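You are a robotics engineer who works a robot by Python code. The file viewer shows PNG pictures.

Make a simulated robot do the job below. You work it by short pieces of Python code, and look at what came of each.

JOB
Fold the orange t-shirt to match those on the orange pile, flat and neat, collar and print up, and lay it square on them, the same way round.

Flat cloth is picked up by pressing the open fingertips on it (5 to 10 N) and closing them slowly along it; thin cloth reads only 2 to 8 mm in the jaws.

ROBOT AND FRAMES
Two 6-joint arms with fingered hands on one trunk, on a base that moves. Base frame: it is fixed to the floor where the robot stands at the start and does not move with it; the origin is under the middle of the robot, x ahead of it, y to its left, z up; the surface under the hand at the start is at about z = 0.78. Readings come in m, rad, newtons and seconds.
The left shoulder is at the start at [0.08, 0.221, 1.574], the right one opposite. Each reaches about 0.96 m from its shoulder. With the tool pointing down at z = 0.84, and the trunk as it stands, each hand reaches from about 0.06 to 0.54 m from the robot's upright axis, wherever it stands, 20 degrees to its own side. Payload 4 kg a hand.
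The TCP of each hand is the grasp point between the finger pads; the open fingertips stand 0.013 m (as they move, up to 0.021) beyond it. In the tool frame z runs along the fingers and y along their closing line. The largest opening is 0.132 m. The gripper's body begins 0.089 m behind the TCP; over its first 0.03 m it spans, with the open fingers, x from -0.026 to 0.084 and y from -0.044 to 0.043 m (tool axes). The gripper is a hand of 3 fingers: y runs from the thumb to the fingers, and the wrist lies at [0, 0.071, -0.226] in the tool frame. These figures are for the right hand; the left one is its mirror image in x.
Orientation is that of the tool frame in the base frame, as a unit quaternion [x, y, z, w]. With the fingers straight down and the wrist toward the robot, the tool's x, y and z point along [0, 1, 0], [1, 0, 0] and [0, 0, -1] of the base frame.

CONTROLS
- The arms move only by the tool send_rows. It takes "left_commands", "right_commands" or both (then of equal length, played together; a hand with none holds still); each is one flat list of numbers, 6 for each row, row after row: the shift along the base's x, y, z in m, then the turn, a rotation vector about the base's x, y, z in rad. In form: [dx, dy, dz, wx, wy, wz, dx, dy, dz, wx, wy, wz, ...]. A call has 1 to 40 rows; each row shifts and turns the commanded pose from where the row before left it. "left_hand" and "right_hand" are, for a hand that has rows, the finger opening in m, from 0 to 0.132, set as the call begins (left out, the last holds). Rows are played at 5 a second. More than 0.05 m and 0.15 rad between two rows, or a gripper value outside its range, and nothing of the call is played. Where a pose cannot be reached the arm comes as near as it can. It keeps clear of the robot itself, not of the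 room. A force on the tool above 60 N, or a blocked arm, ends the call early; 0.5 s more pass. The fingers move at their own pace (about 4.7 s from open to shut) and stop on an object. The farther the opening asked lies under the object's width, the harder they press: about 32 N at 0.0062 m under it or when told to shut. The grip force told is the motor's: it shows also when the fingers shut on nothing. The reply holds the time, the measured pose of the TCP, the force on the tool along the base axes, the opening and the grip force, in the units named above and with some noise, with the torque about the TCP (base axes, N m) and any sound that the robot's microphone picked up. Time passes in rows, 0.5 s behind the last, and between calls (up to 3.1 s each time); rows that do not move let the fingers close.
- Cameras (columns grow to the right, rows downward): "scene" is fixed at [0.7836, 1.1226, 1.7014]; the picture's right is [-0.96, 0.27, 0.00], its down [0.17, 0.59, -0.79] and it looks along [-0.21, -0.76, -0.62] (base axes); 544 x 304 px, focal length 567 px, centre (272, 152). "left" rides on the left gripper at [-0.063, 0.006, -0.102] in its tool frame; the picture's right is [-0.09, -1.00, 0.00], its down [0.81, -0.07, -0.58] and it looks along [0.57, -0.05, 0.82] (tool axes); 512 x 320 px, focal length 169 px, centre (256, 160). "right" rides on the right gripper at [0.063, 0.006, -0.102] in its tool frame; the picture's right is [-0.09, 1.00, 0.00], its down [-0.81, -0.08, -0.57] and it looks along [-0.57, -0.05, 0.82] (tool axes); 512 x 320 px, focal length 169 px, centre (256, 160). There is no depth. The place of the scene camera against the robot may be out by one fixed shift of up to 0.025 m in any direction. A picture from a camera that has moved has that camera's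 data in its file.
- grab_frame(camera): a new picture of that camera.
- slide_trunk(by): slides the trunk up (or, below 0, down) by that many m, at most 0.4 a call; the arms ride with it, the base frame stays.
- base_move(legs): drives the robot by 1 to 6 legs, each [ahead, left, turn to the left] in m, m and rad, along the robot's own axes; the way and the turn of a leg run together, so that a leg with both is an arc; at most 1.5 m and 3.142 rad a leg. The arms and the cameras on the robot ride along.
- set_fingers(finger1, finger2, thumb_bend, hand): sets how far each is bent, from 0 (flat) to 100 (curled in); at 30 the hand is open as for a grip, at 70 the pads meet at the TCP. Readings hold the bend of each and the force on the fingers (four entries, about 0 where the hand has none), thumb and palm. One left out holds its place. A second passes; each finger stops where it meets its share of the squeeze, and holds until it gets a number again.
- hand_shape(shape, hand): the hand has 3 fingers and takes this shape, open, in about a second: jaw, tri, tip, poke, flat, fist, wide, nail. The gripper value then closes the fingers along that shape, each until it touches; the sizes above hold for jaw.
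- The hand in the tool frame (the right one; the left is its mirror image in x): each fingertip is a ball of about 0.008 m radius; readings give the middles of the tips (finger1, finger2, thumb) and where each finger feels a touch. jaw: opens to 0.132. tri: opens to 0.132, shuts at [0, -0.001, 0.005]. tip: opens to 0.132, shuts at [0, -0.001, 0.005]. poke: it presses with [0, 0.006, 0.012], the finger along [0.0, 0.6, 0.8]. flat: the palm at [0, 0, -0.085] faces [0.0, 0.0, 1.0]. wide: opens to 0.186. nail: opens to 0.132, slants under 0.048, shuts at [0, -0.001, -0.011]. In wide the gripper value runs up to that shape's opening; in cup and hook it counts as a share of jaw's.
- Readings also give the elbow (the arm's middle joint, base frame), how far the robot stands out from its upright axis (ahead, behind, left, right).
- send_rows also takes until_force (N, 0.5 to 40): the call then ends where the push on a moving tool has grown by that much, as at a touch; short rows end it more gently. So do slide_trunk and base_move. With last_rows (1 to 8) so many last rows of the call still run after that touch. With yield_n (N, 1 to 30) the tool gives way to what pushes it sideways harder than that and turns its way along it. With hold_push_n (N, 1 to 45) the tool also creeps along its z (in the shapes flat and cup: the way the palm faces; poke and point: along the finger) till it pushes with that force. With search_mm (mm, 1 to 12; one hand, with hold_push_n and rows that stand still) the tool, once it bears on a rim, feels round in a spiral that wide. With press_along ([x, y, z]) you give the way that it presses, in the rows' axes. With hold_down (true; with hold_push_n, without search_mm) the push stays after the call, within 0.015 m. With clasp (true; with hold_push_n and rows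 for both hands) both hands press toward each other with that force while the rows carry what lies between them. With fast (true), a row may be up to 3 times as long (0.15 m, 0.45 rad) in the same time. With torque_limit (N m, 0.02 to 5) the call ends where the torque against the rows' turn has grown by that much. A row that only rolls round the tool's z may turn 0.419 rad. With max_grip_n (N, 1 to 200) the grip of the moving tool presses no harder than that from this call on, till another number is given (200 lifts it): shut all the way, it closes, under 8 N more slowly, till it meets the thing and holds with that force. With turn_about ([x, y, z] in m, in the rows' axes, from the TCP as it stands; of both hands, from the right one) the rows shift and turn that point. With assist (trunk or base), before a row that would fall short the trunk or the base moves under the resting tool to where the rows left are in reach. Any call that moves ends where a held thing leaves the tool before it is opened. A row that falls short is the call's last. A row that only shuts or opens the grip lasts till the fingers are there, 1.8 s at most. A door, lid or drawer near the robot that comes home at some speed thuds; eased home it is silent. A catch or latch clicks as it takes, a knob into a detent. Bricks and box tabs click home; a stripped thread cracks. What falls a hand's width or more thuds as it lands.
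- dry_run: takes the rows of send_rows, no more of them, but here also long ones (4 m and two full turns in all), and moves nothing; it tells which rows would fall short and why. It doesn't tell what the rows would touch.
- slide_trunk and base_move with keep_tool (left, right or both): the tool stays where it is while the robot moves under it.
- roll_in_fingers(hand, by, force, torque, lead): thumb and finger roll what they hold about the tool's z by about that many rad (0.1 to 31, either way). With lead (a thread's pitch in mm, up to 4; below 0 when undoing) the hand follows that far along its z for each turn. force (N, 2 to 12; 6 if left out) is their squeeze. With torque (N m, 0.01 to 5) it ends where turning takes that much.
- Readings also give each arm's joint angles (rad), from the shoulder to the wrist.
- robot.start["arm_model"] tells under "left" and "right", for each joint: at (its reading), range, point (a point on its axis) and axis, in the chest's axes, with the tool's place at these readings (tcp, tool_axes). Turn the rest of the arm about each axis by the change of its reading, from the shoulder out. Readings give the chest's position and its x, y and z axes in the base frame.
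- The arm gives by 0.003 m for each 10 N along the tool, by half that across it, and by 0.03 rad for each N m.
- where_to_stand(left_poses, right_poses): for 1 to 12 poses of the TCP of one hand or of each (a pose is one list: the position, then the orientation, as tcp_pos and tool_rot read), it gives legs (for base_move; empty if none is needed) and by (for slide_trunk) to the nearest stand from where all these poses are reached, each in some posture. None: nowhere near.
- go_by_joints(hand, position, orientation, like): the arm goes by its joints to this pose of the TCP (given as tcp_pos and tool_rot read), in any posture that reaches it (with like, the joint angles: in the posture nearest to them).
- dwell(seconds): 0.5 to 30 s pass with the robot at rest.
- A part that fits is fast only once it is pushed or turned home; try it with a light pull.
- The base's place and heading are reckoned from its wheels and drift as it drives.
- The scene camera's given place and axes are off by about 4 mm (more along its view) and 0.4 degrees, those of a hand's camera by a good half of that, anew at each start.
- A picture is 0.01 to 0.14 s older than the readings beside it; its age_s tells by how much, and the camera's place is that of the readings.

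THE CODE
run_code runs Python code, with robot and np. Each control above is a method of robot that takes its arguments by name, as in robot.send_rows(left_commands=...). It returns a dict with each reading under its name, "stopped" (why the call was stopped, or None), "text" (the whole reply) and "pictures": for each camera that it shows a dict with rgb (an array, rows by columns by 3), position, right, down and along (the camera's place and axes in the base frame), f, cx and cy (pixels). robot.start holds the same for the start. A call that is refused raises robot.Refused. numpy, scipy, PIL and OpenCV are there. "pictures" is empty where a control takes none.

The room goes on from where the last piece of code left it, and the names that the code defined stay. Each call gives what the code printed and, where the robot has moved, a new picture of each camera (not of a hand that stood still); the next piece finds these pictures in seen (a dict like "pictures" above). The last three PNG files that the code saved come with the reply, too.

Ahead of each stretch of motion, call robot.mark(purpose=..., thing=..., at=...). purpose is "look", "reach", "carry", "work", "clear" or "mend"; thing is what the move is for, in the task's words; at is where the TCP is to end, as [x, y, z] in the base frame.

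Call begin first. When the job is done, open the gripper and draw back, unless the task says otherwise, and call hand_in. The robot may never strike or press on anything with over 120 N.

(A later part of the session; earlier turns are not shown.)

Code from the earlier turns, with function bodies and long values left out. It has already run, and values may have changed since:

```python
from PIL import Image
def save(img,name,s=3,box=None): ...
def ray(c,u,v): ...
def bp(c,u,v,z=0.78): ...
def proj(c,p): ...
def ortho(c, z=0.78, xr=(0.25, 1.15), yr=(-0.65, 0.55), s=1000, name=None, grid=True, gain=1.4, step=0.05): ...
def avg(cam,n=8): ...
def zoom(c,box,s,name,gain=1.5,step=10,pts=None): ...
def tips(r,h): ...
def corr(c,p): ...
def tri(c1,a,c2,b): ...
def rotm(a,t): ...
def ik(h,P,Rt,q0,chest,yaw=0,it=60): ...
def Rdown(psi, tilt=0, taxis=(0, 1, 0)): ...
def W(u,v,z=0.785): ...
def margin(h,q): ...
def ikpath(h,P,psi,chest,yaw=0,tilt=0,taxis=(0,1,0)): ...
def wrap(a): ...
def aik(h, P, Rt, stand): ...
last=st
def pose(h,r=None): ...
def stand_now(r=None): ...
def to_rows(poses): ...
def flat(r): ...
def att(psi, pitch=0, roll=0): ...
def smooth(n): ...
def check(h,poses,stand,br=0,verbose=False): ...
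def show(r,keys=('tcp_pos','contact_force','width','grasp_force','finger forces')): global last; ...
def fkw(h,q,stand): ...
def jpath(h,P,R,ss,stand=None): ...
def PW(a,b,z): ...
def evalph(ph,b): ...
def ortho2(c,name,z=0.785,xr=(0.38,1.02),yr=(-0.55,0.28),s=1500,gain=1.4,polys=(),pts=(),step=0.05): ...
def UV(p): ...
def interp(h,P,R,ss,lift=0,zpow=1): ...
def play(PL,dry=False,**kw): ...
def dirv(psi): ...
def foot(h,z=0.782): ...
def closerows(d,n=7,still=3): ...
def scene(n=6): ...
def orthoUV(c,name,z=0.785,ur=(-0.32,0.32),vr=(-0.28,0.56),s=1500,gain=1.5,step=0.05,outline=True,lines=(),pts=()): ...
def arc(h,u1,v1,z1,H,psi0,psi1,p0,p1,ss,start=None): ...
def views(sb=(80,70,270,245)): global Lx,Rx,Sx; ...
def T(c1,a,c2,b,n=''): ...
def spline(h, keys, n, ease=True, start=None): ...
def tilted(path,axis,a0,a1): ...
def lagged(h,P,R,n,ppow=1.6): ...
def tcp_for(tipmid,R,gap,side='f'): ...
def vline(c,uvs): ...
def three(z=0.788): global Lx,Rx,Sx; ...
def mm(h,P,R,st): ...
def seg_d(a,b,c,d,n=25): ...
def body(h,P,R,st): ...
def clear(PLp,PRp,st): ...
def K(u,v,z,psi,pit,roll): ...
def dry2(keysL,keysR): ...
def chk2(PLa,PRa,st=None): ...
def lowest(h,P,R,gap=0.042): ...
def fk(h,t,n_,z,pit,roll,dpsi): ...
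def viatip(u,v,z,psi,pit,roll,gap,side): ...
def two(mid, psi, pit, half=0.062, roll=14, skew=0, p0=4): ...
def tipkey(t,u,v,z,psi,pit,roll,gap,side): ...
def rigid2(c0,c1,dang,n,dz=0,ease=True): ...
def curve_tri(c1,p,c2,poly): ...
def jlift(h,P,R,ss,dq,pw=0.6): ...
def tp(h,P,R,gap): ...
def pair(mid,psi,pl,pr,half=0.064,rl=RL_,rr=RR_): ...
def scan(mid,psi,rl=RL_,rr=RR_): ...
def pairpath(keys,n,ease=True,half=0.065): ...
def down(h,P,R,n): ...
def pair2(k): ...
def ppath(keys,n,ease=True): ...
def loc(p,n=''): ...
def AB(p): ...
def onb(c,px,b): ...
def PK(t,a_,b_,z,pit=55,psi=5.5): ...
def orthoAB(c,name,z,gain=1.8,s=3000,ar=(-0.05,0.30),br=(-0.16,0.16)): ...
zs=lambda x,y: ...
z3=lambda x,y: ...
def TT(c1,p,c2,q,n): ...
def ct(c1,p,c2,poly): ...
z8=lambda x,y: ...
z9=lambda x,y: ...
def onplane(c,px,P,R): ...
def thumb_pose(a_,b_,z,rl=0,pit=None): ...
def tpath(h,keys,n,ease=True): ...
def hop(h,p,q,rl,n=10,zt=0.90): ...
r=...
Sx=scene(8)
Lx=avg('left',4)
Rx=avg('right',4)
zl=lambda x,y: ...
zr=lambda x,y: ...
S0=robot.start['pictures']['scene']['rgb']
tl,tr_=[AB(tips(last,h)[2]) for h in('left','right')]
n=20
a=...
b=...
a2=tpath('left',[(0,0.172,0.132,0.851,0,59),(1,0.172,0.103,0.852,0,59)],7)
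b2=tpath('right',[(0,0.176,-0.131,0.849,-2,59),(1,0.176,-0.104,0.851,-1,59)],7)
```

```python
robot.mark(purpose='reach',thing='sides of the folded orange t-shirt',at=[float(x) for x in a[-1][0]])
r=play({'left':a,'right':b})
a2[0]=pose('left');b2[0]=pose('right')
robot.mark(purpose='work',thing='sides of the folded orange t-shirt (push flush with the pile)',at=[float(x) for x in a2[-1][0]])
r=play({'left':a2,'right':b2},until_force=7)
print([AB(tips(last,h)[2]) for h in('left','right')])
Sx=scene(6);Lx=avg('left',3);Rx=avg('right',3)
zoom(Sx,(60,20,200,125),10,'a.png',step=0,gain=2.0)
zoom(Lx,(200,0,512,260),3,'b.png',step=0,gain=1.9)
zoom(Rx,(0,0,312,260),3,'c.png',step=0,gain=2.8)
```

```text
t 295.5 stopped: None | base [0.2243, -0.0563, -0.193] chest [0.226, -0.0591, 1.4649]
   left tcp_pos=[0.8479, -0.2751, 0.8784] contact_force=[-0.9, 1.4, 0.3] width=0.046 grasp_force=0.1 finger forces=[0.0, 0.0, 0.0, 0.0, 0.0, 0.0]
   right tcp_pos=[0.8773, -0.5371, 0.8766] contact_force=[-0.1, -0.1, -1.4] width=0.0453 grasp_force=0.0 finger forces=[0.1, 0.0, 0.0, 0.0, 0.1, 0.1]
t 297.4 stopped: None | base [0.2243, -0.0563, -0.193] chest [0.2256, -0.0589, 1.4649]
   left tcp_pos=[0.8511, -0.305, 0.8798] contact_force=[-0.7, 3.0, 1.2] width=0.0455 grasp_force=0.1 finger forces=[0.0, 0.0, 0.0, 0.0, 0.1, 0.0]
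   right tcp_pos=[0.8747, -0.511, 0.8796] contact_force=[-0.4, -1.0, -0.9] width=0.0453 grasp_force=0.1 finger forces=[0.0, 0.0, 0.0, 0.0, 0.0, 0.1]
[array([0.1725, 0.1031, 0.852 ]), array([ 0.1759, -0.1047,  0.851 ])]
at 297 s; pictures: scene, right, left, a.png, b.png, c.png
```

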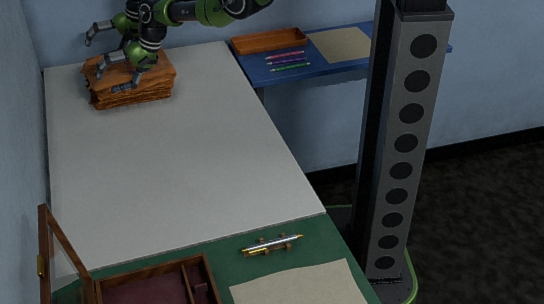

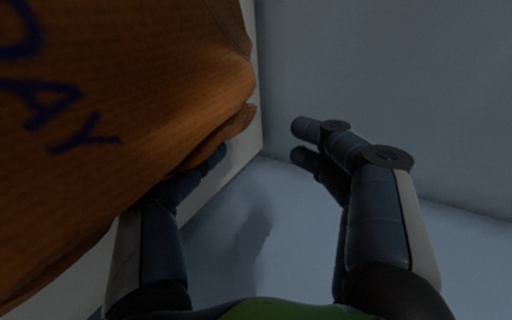

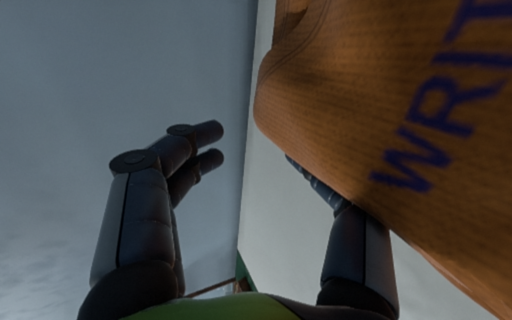

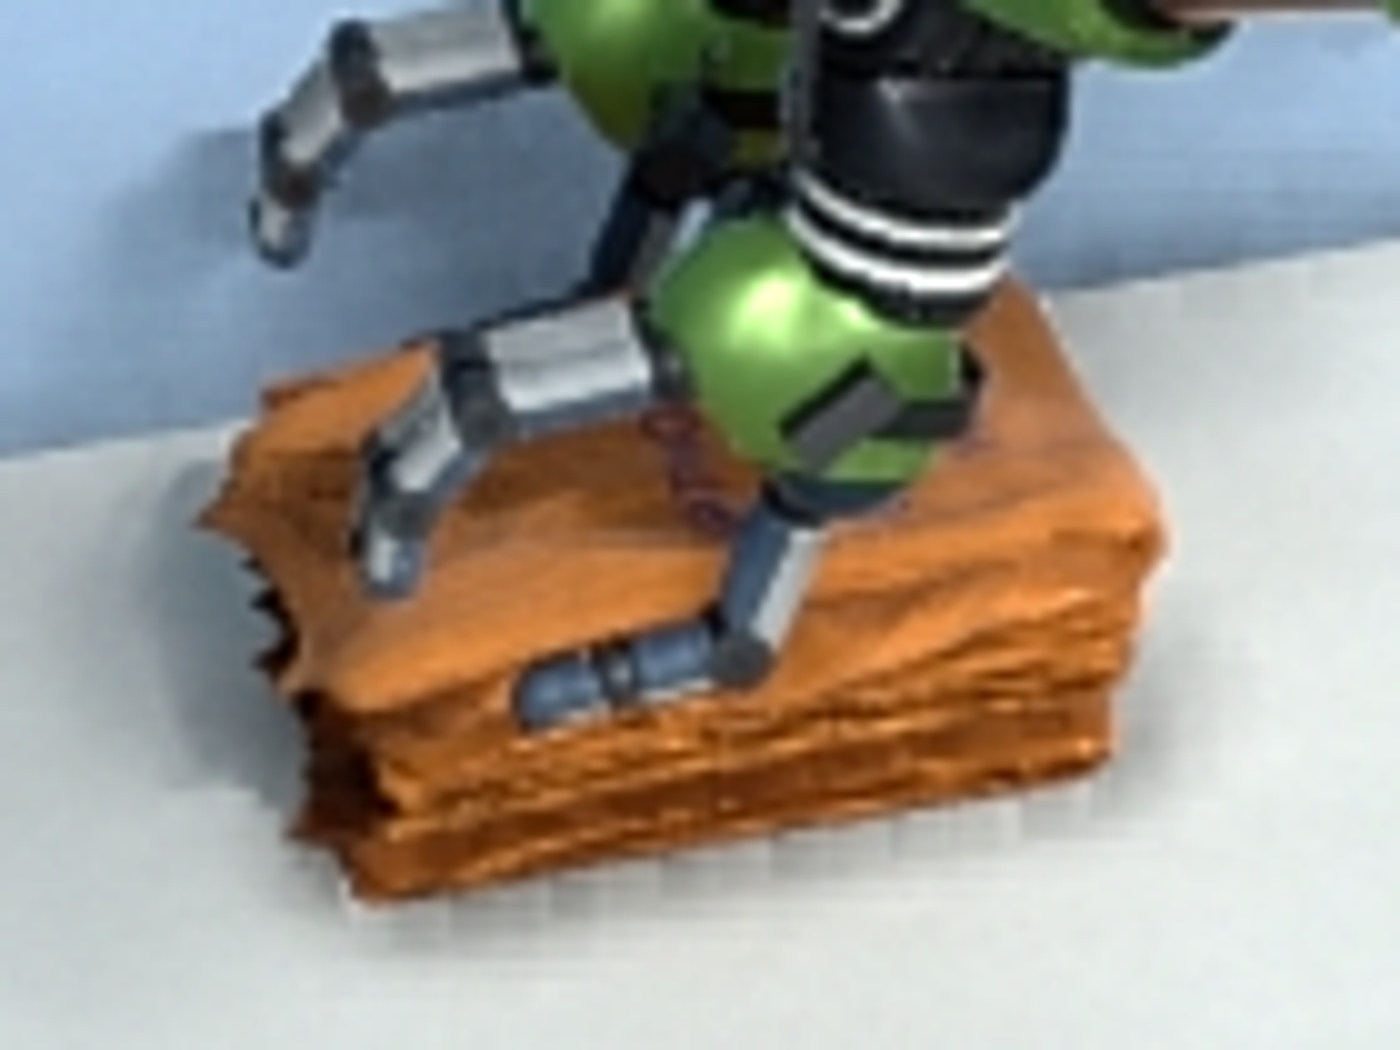

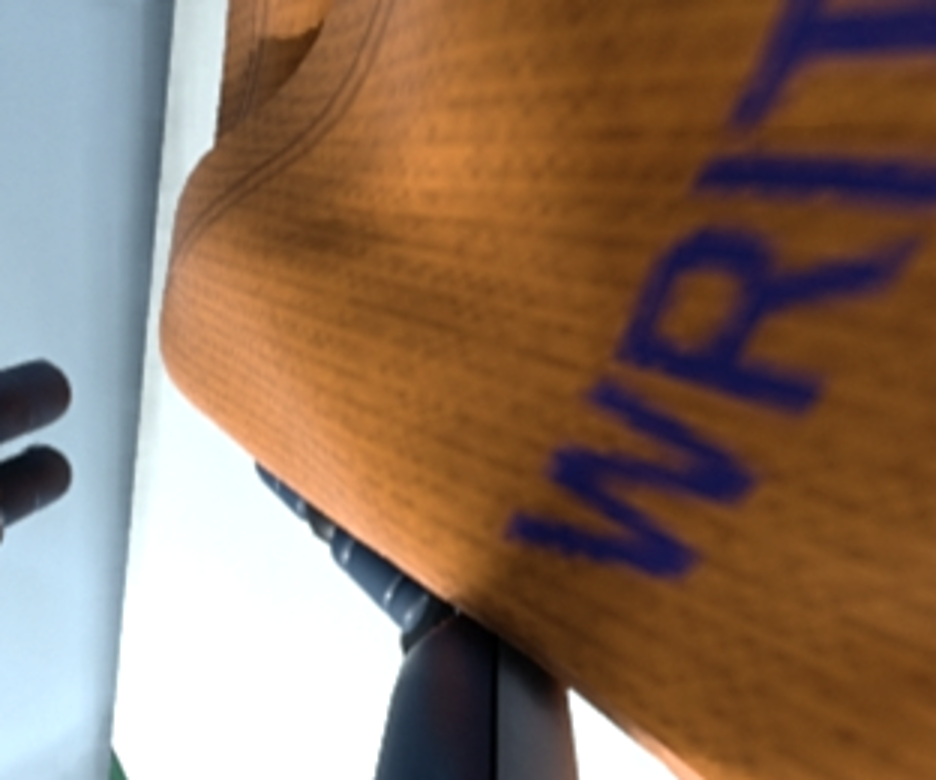

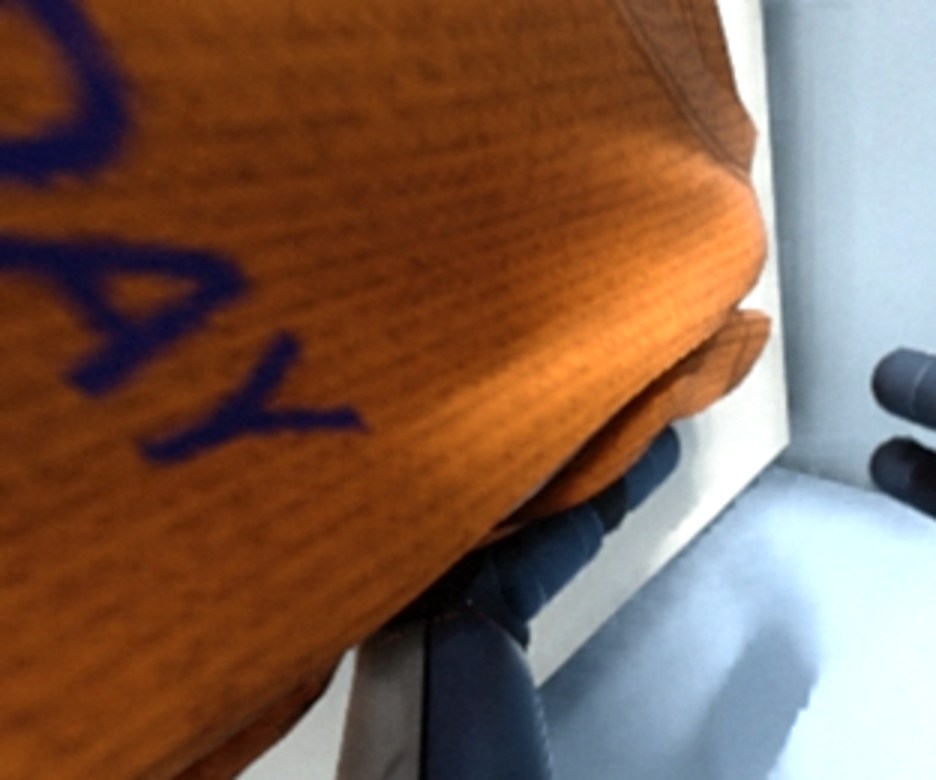

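```python
tl,tr_=[AB(tips(last,h)[2]) for h in('left','right')]
n=12
a=tpath('left',[(0,*tl,0,59),(0.35,0.172,0.127,0.856,0,59),(0.62,0.170,0.137,0.885,-1,59),(1,0.155,0.135,0.945,-4,58)],n)
b=tpath('right',[(0,*tr_,-1,59),(0.35,0.176,-0.128,0.854,-2,59),(0.62,0.173,-0.136,0.885,-1,59),(1,0.155,-0.132,0.945,2,58)],n)
a[0]=pose('left');b[0]=pose('right');chk2(a,b)
robot.mark(purpose='clear',thing='folded orange t-shirt on the orange pile',at=[float(x) for x in a[-1][0]])
r=play({'left':a,'right':b})
Sx=scene(8);Lx=avg('left',4);Rx=avg('right',4)
zoom(Sx,(60,20,200,125),10,'a.png',step=0,gain=2.0)
orthoAB(Lx,'b.png',0.852,1.8,ar=(0.02,0.28),br=(0.0,0.16),s=4500);orthoAB(Rx,'c.png',0.852,2.6,ar=(0.02,0.28),br=(-0.16,0.0),s=4500)
print(AB(Lx['position']),AB(Rx['position']))
```

```text
clear min 0.029 cam-cam at 0 | margins L 0.50 R 0.50
   L max step 0.014 m 0.013 rad
   R max step 0.015 m 0.013 rad
t 300.4 stopped: None | base [0.2243, -0.0563, -0.193] chest [0.2256, -0.0589, 1.4649]
   left tcp_pos=[0.8312, -0.2745, 0.9725] contact_force=[-0.5, 0.9, -0.4] width=0.046 grasp_force=0.1 finger forces=[0.0, 0.0, 0.0, 0.0, 0.0, 0.0]
   right tcp_pos=[0.8571, -0.5399, 0.9718] contact_force=[-0.8, -0.7, -1.3] width=0.046 grasp_force=0.1 finger forces=[0.0, 0.0, 0.1, 0.1, 0.0, 0.0]
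[0.0818 0.0791 1.0334] [ 0.0827 -0.0735  1.0333]
at 300 s; pictures: scene, right, left, a.png, b.png, c.png
```

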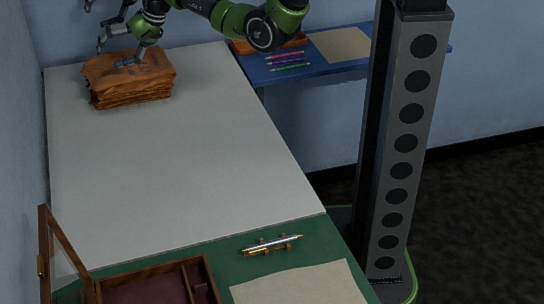

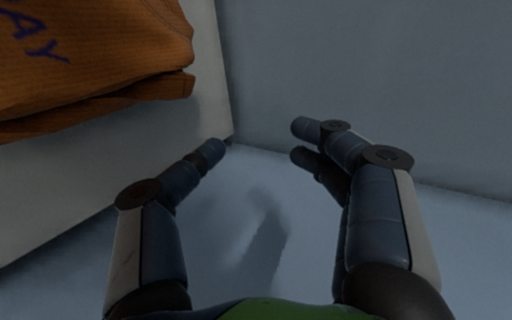

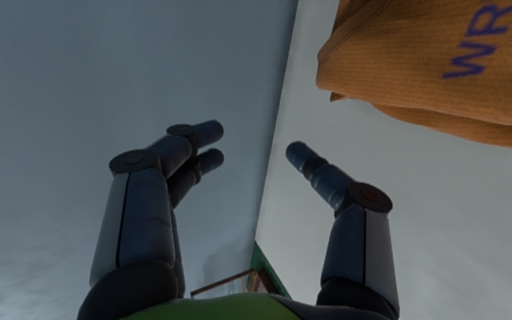

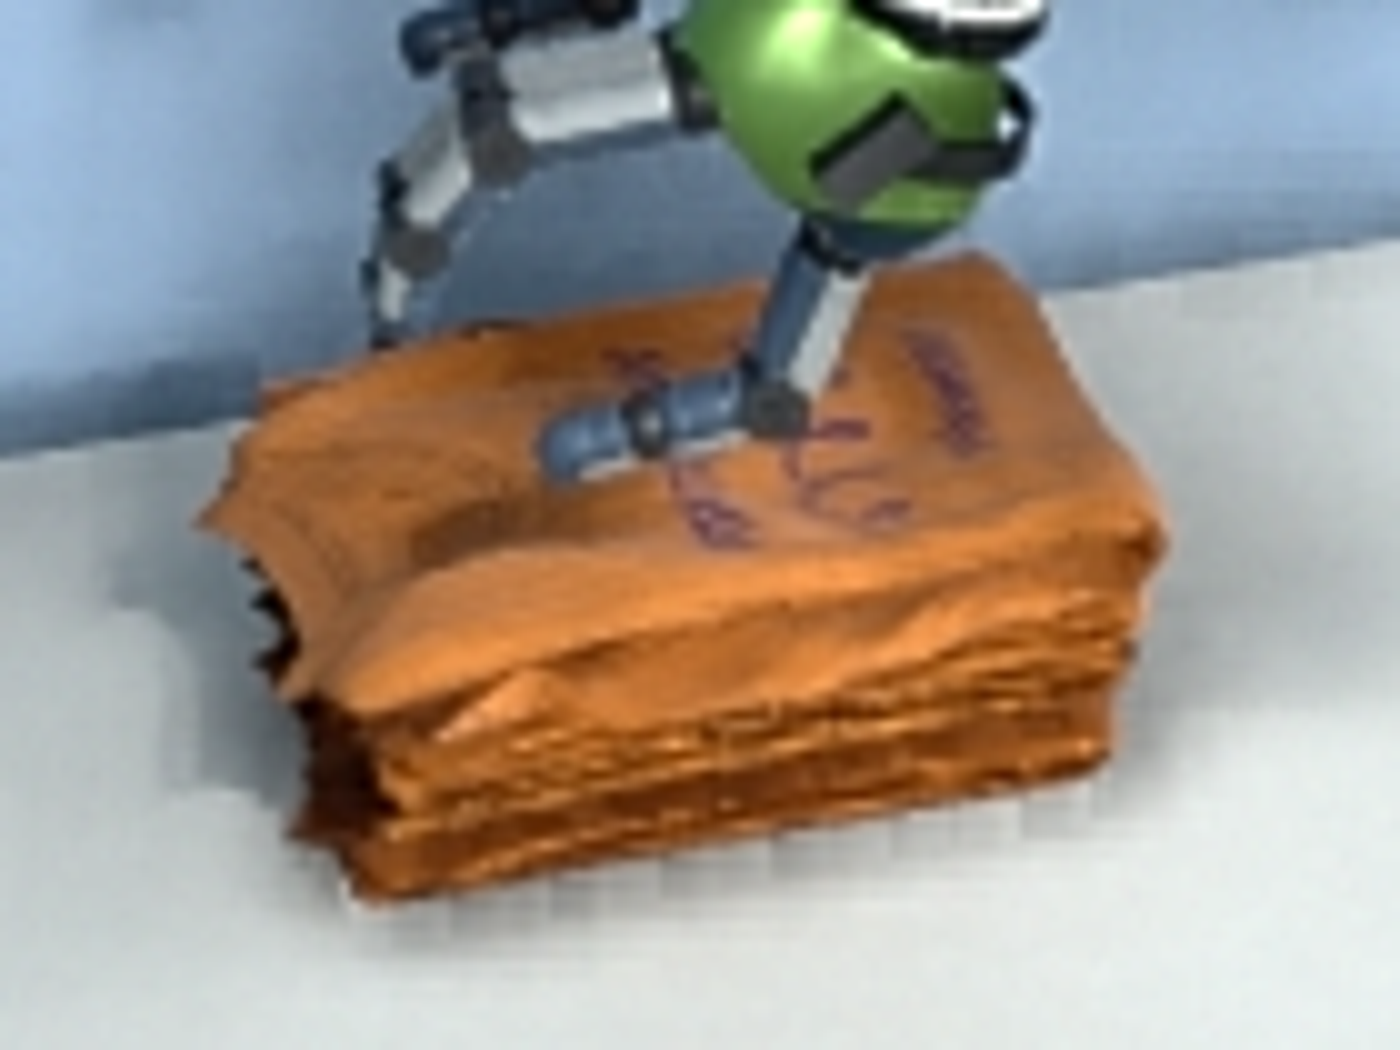

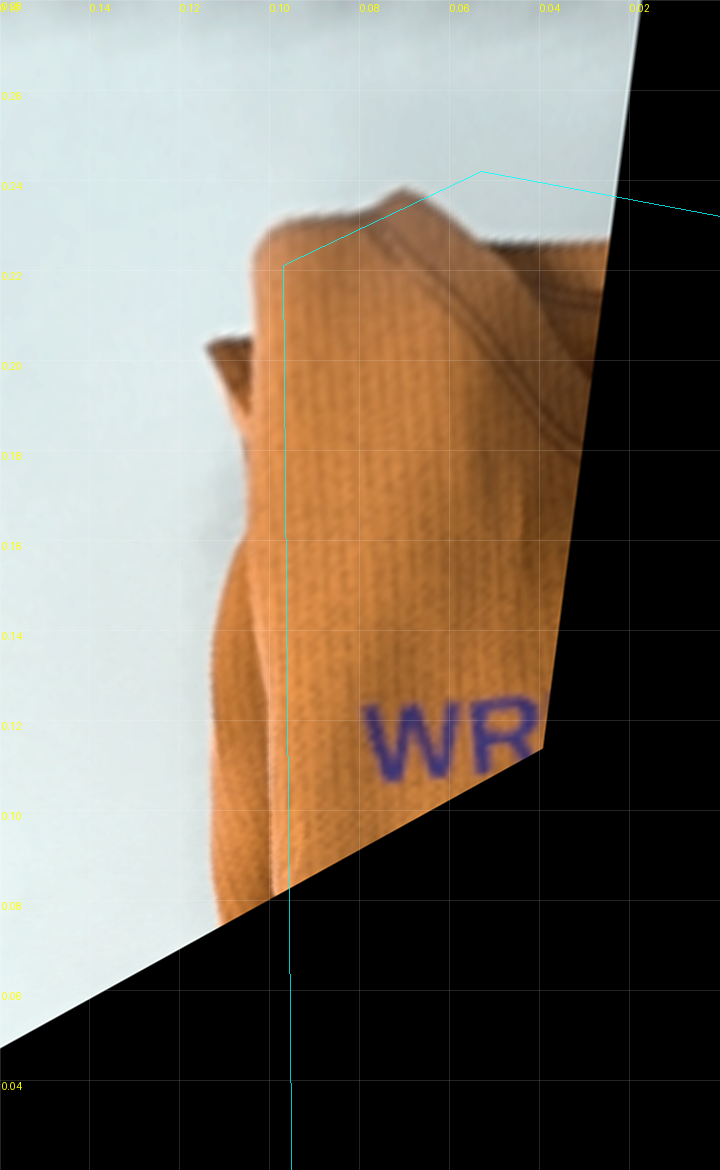

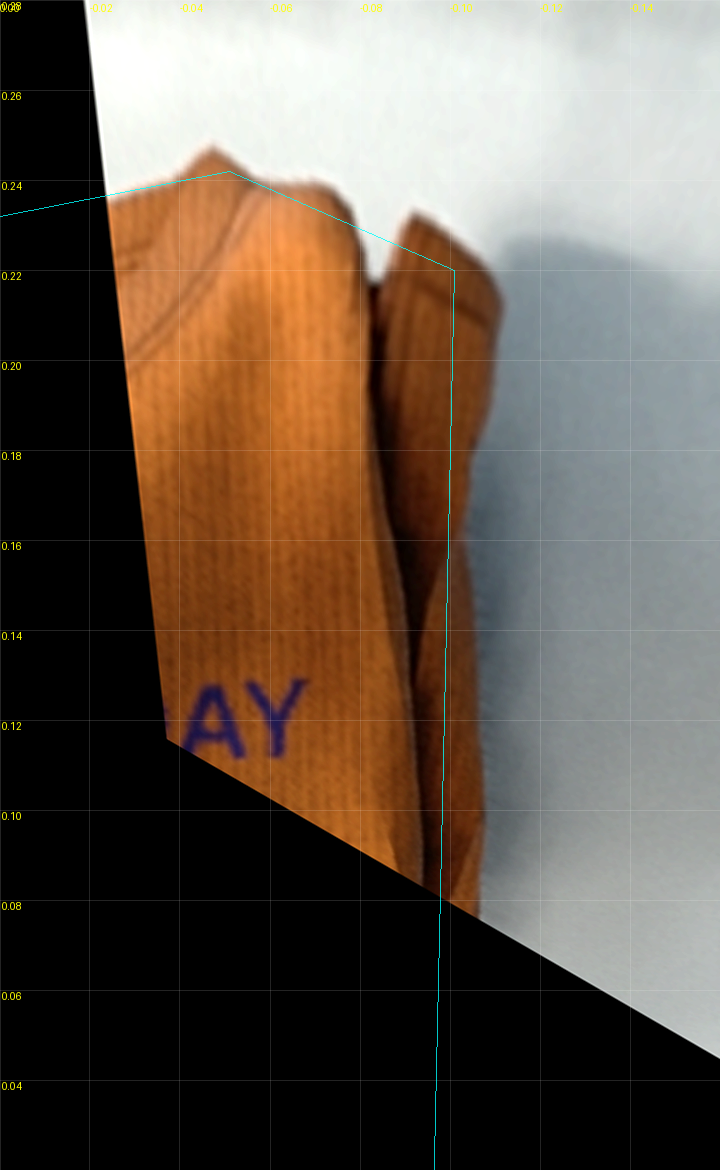

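```python
n=14
a=interp('left',PW(-0.085,0.135,0.985),att(5.5,55,-6),smooth(n),lift=0.01);b=interp('right',PW(-0.085,-0.105,0.985),att(5.5,62,8),smooth(n),lift=0.01)
chk2(a,b);print(min(lowest('left',*x,0.1) for x in a),min(lowest('right',*x,0.1) for x in b))
robot.mark(purpose='clear',thing='folded orange t-shirt on the orange pile',at=[float(x) for x in a[-1][0]])
r=play({'left':a,'right':b},left_hand=0.10,right_hand=0.10)
Sx=scene(8);Lx=avg('left',4);Rx=avg('right',4)
zoom(Sx,(60,20,200,125),10,'a.png',step=0,gain=2.0)
zoom(Lx,(170,0,400,170),6,'b.png',step=0,gain=1.8);zoom(Rx,(110,0,340,170),6,'c.png',step=0,gain=2.4)
```

```text
clear min 0.062 wr-fore at 14 | margins L 0.24 R 0.22
   L max step 0.023 m 0.006 rad
   R max step 0.023 m 0.010 rad
0.9131622222222222 0.9121060354612979
t 303.8 stopped: None | base [0.2243, -0.0563, -0.193] chest [0.2233, -0.0585, 1.4648]
   left tcp_pos=[0.5799, -0.2985, 0.986] contact_force=[-0.6, 0.8, 0.3] width=0.1012 grasp_force=0.1 finger forces=[0.0, 0.0, 0.1, 0.1, 0.0, 0.0]
   right tcp_pos=[0.6023, -0.5374, 0.9853] contact_force=[-0.5, -0.2, -1.8] width=0.1012 grasp_force=0.1 finger forces=[0.0, 0.0, 0.0, 0.0, 0.0, 0.0]
at 304 s; pictures: scene, right, left, a.png, b.png, c.png
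```

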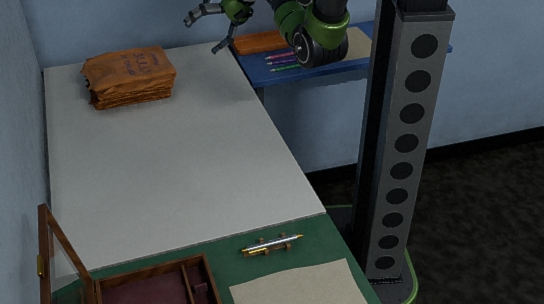

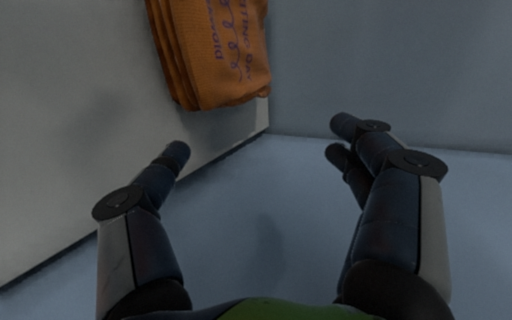

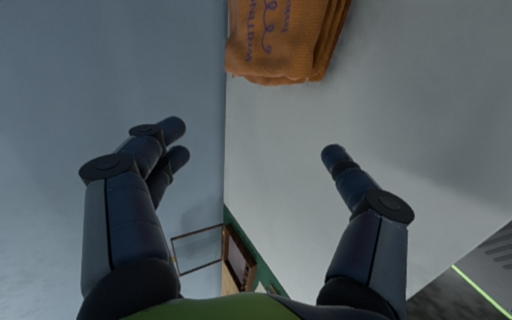

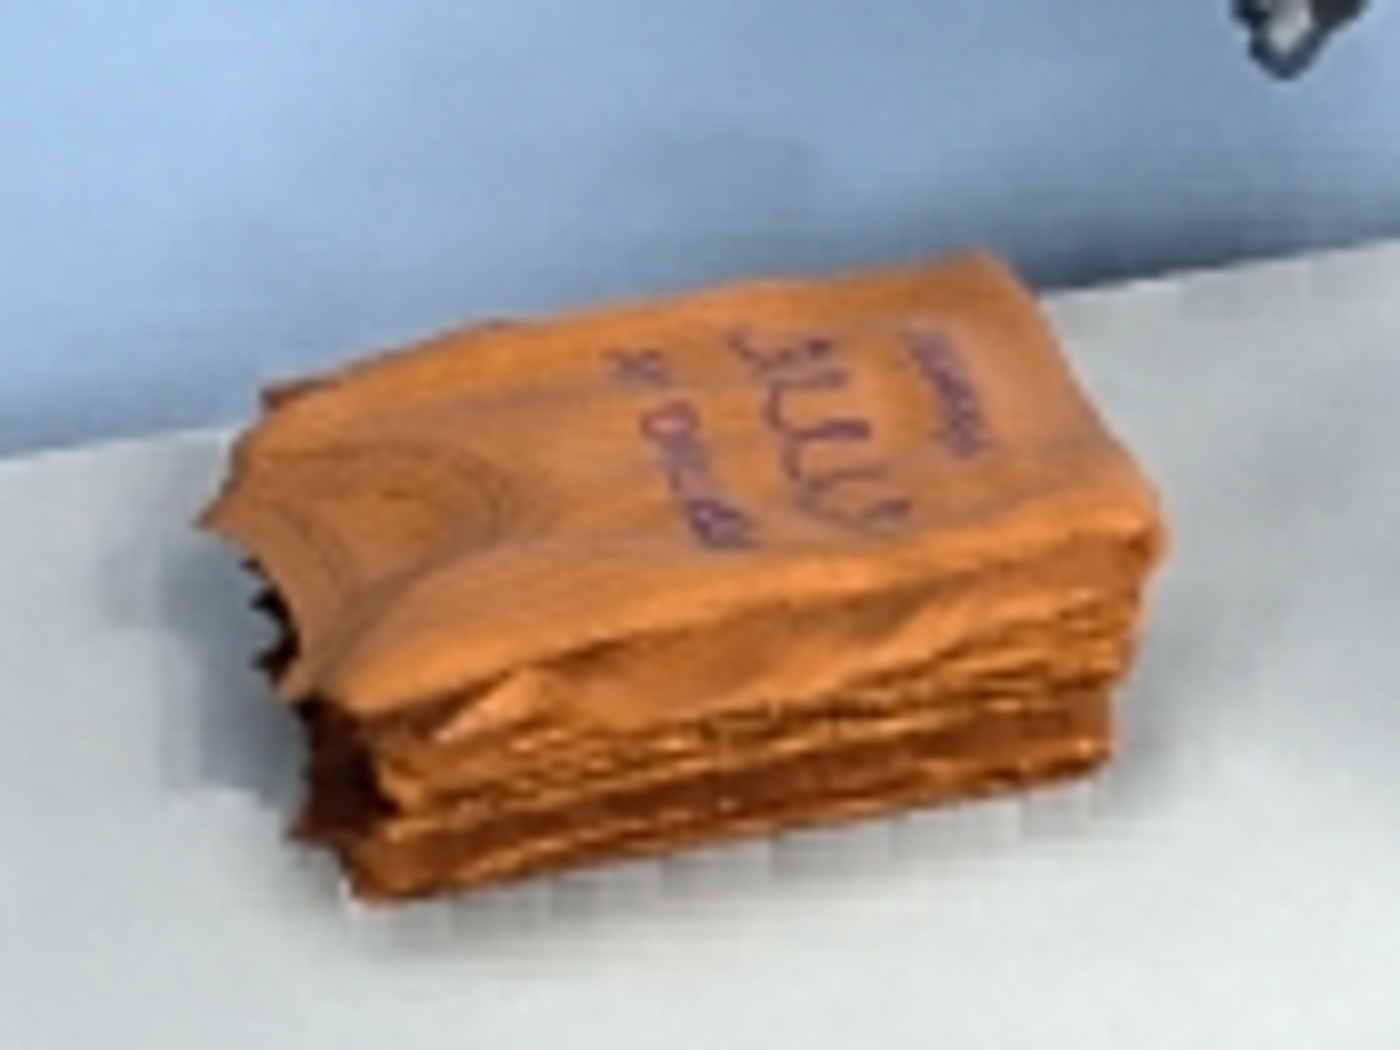

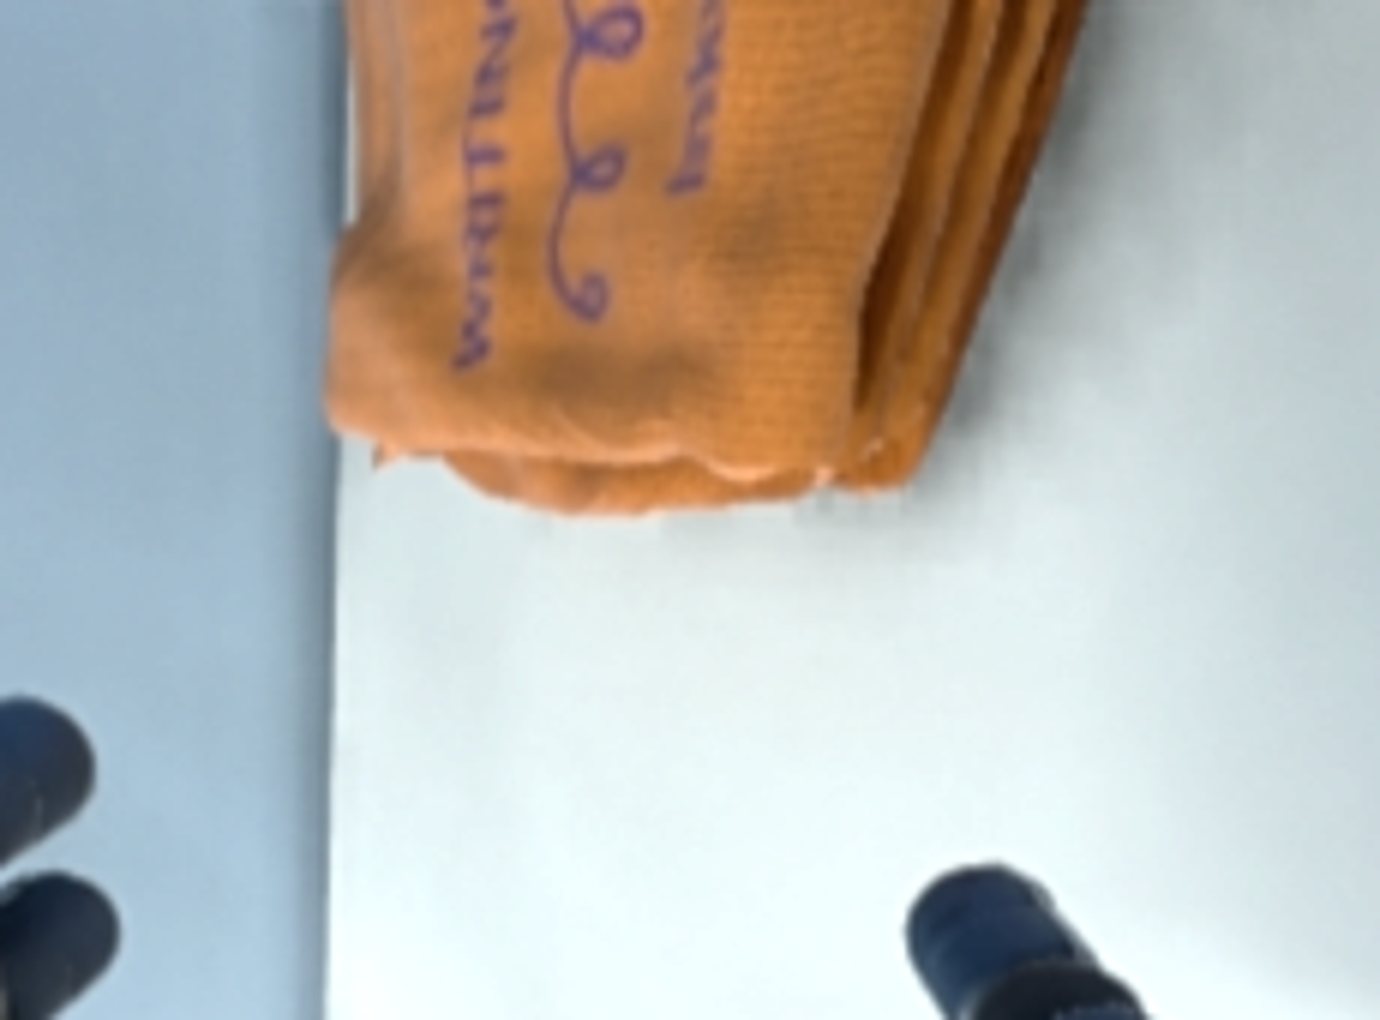

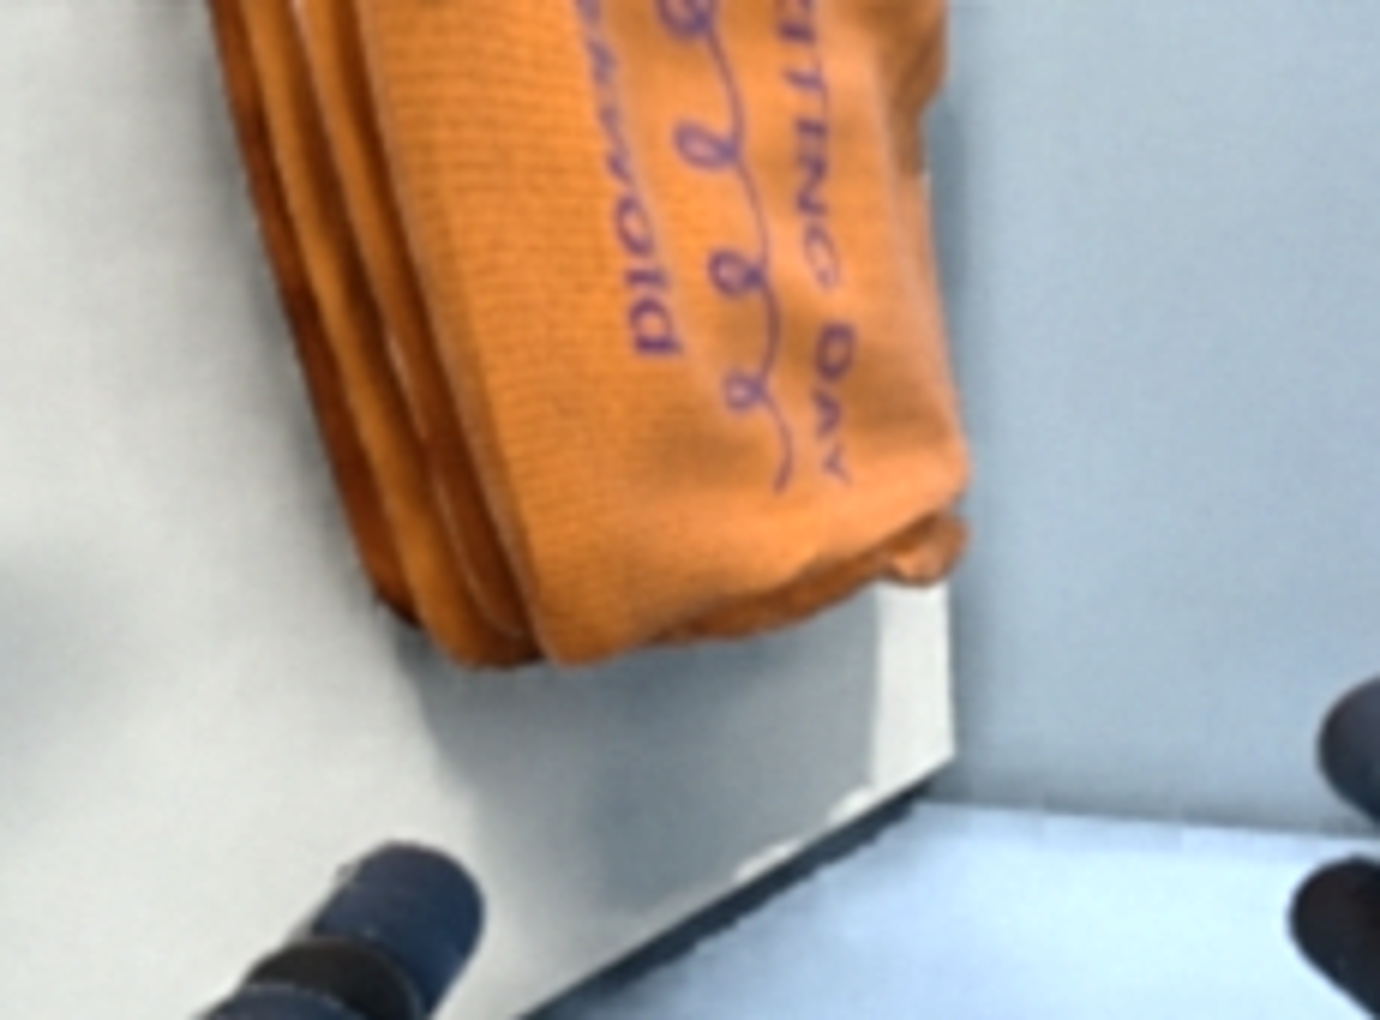

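Request:
hand_in()

```text
Handed in.
```

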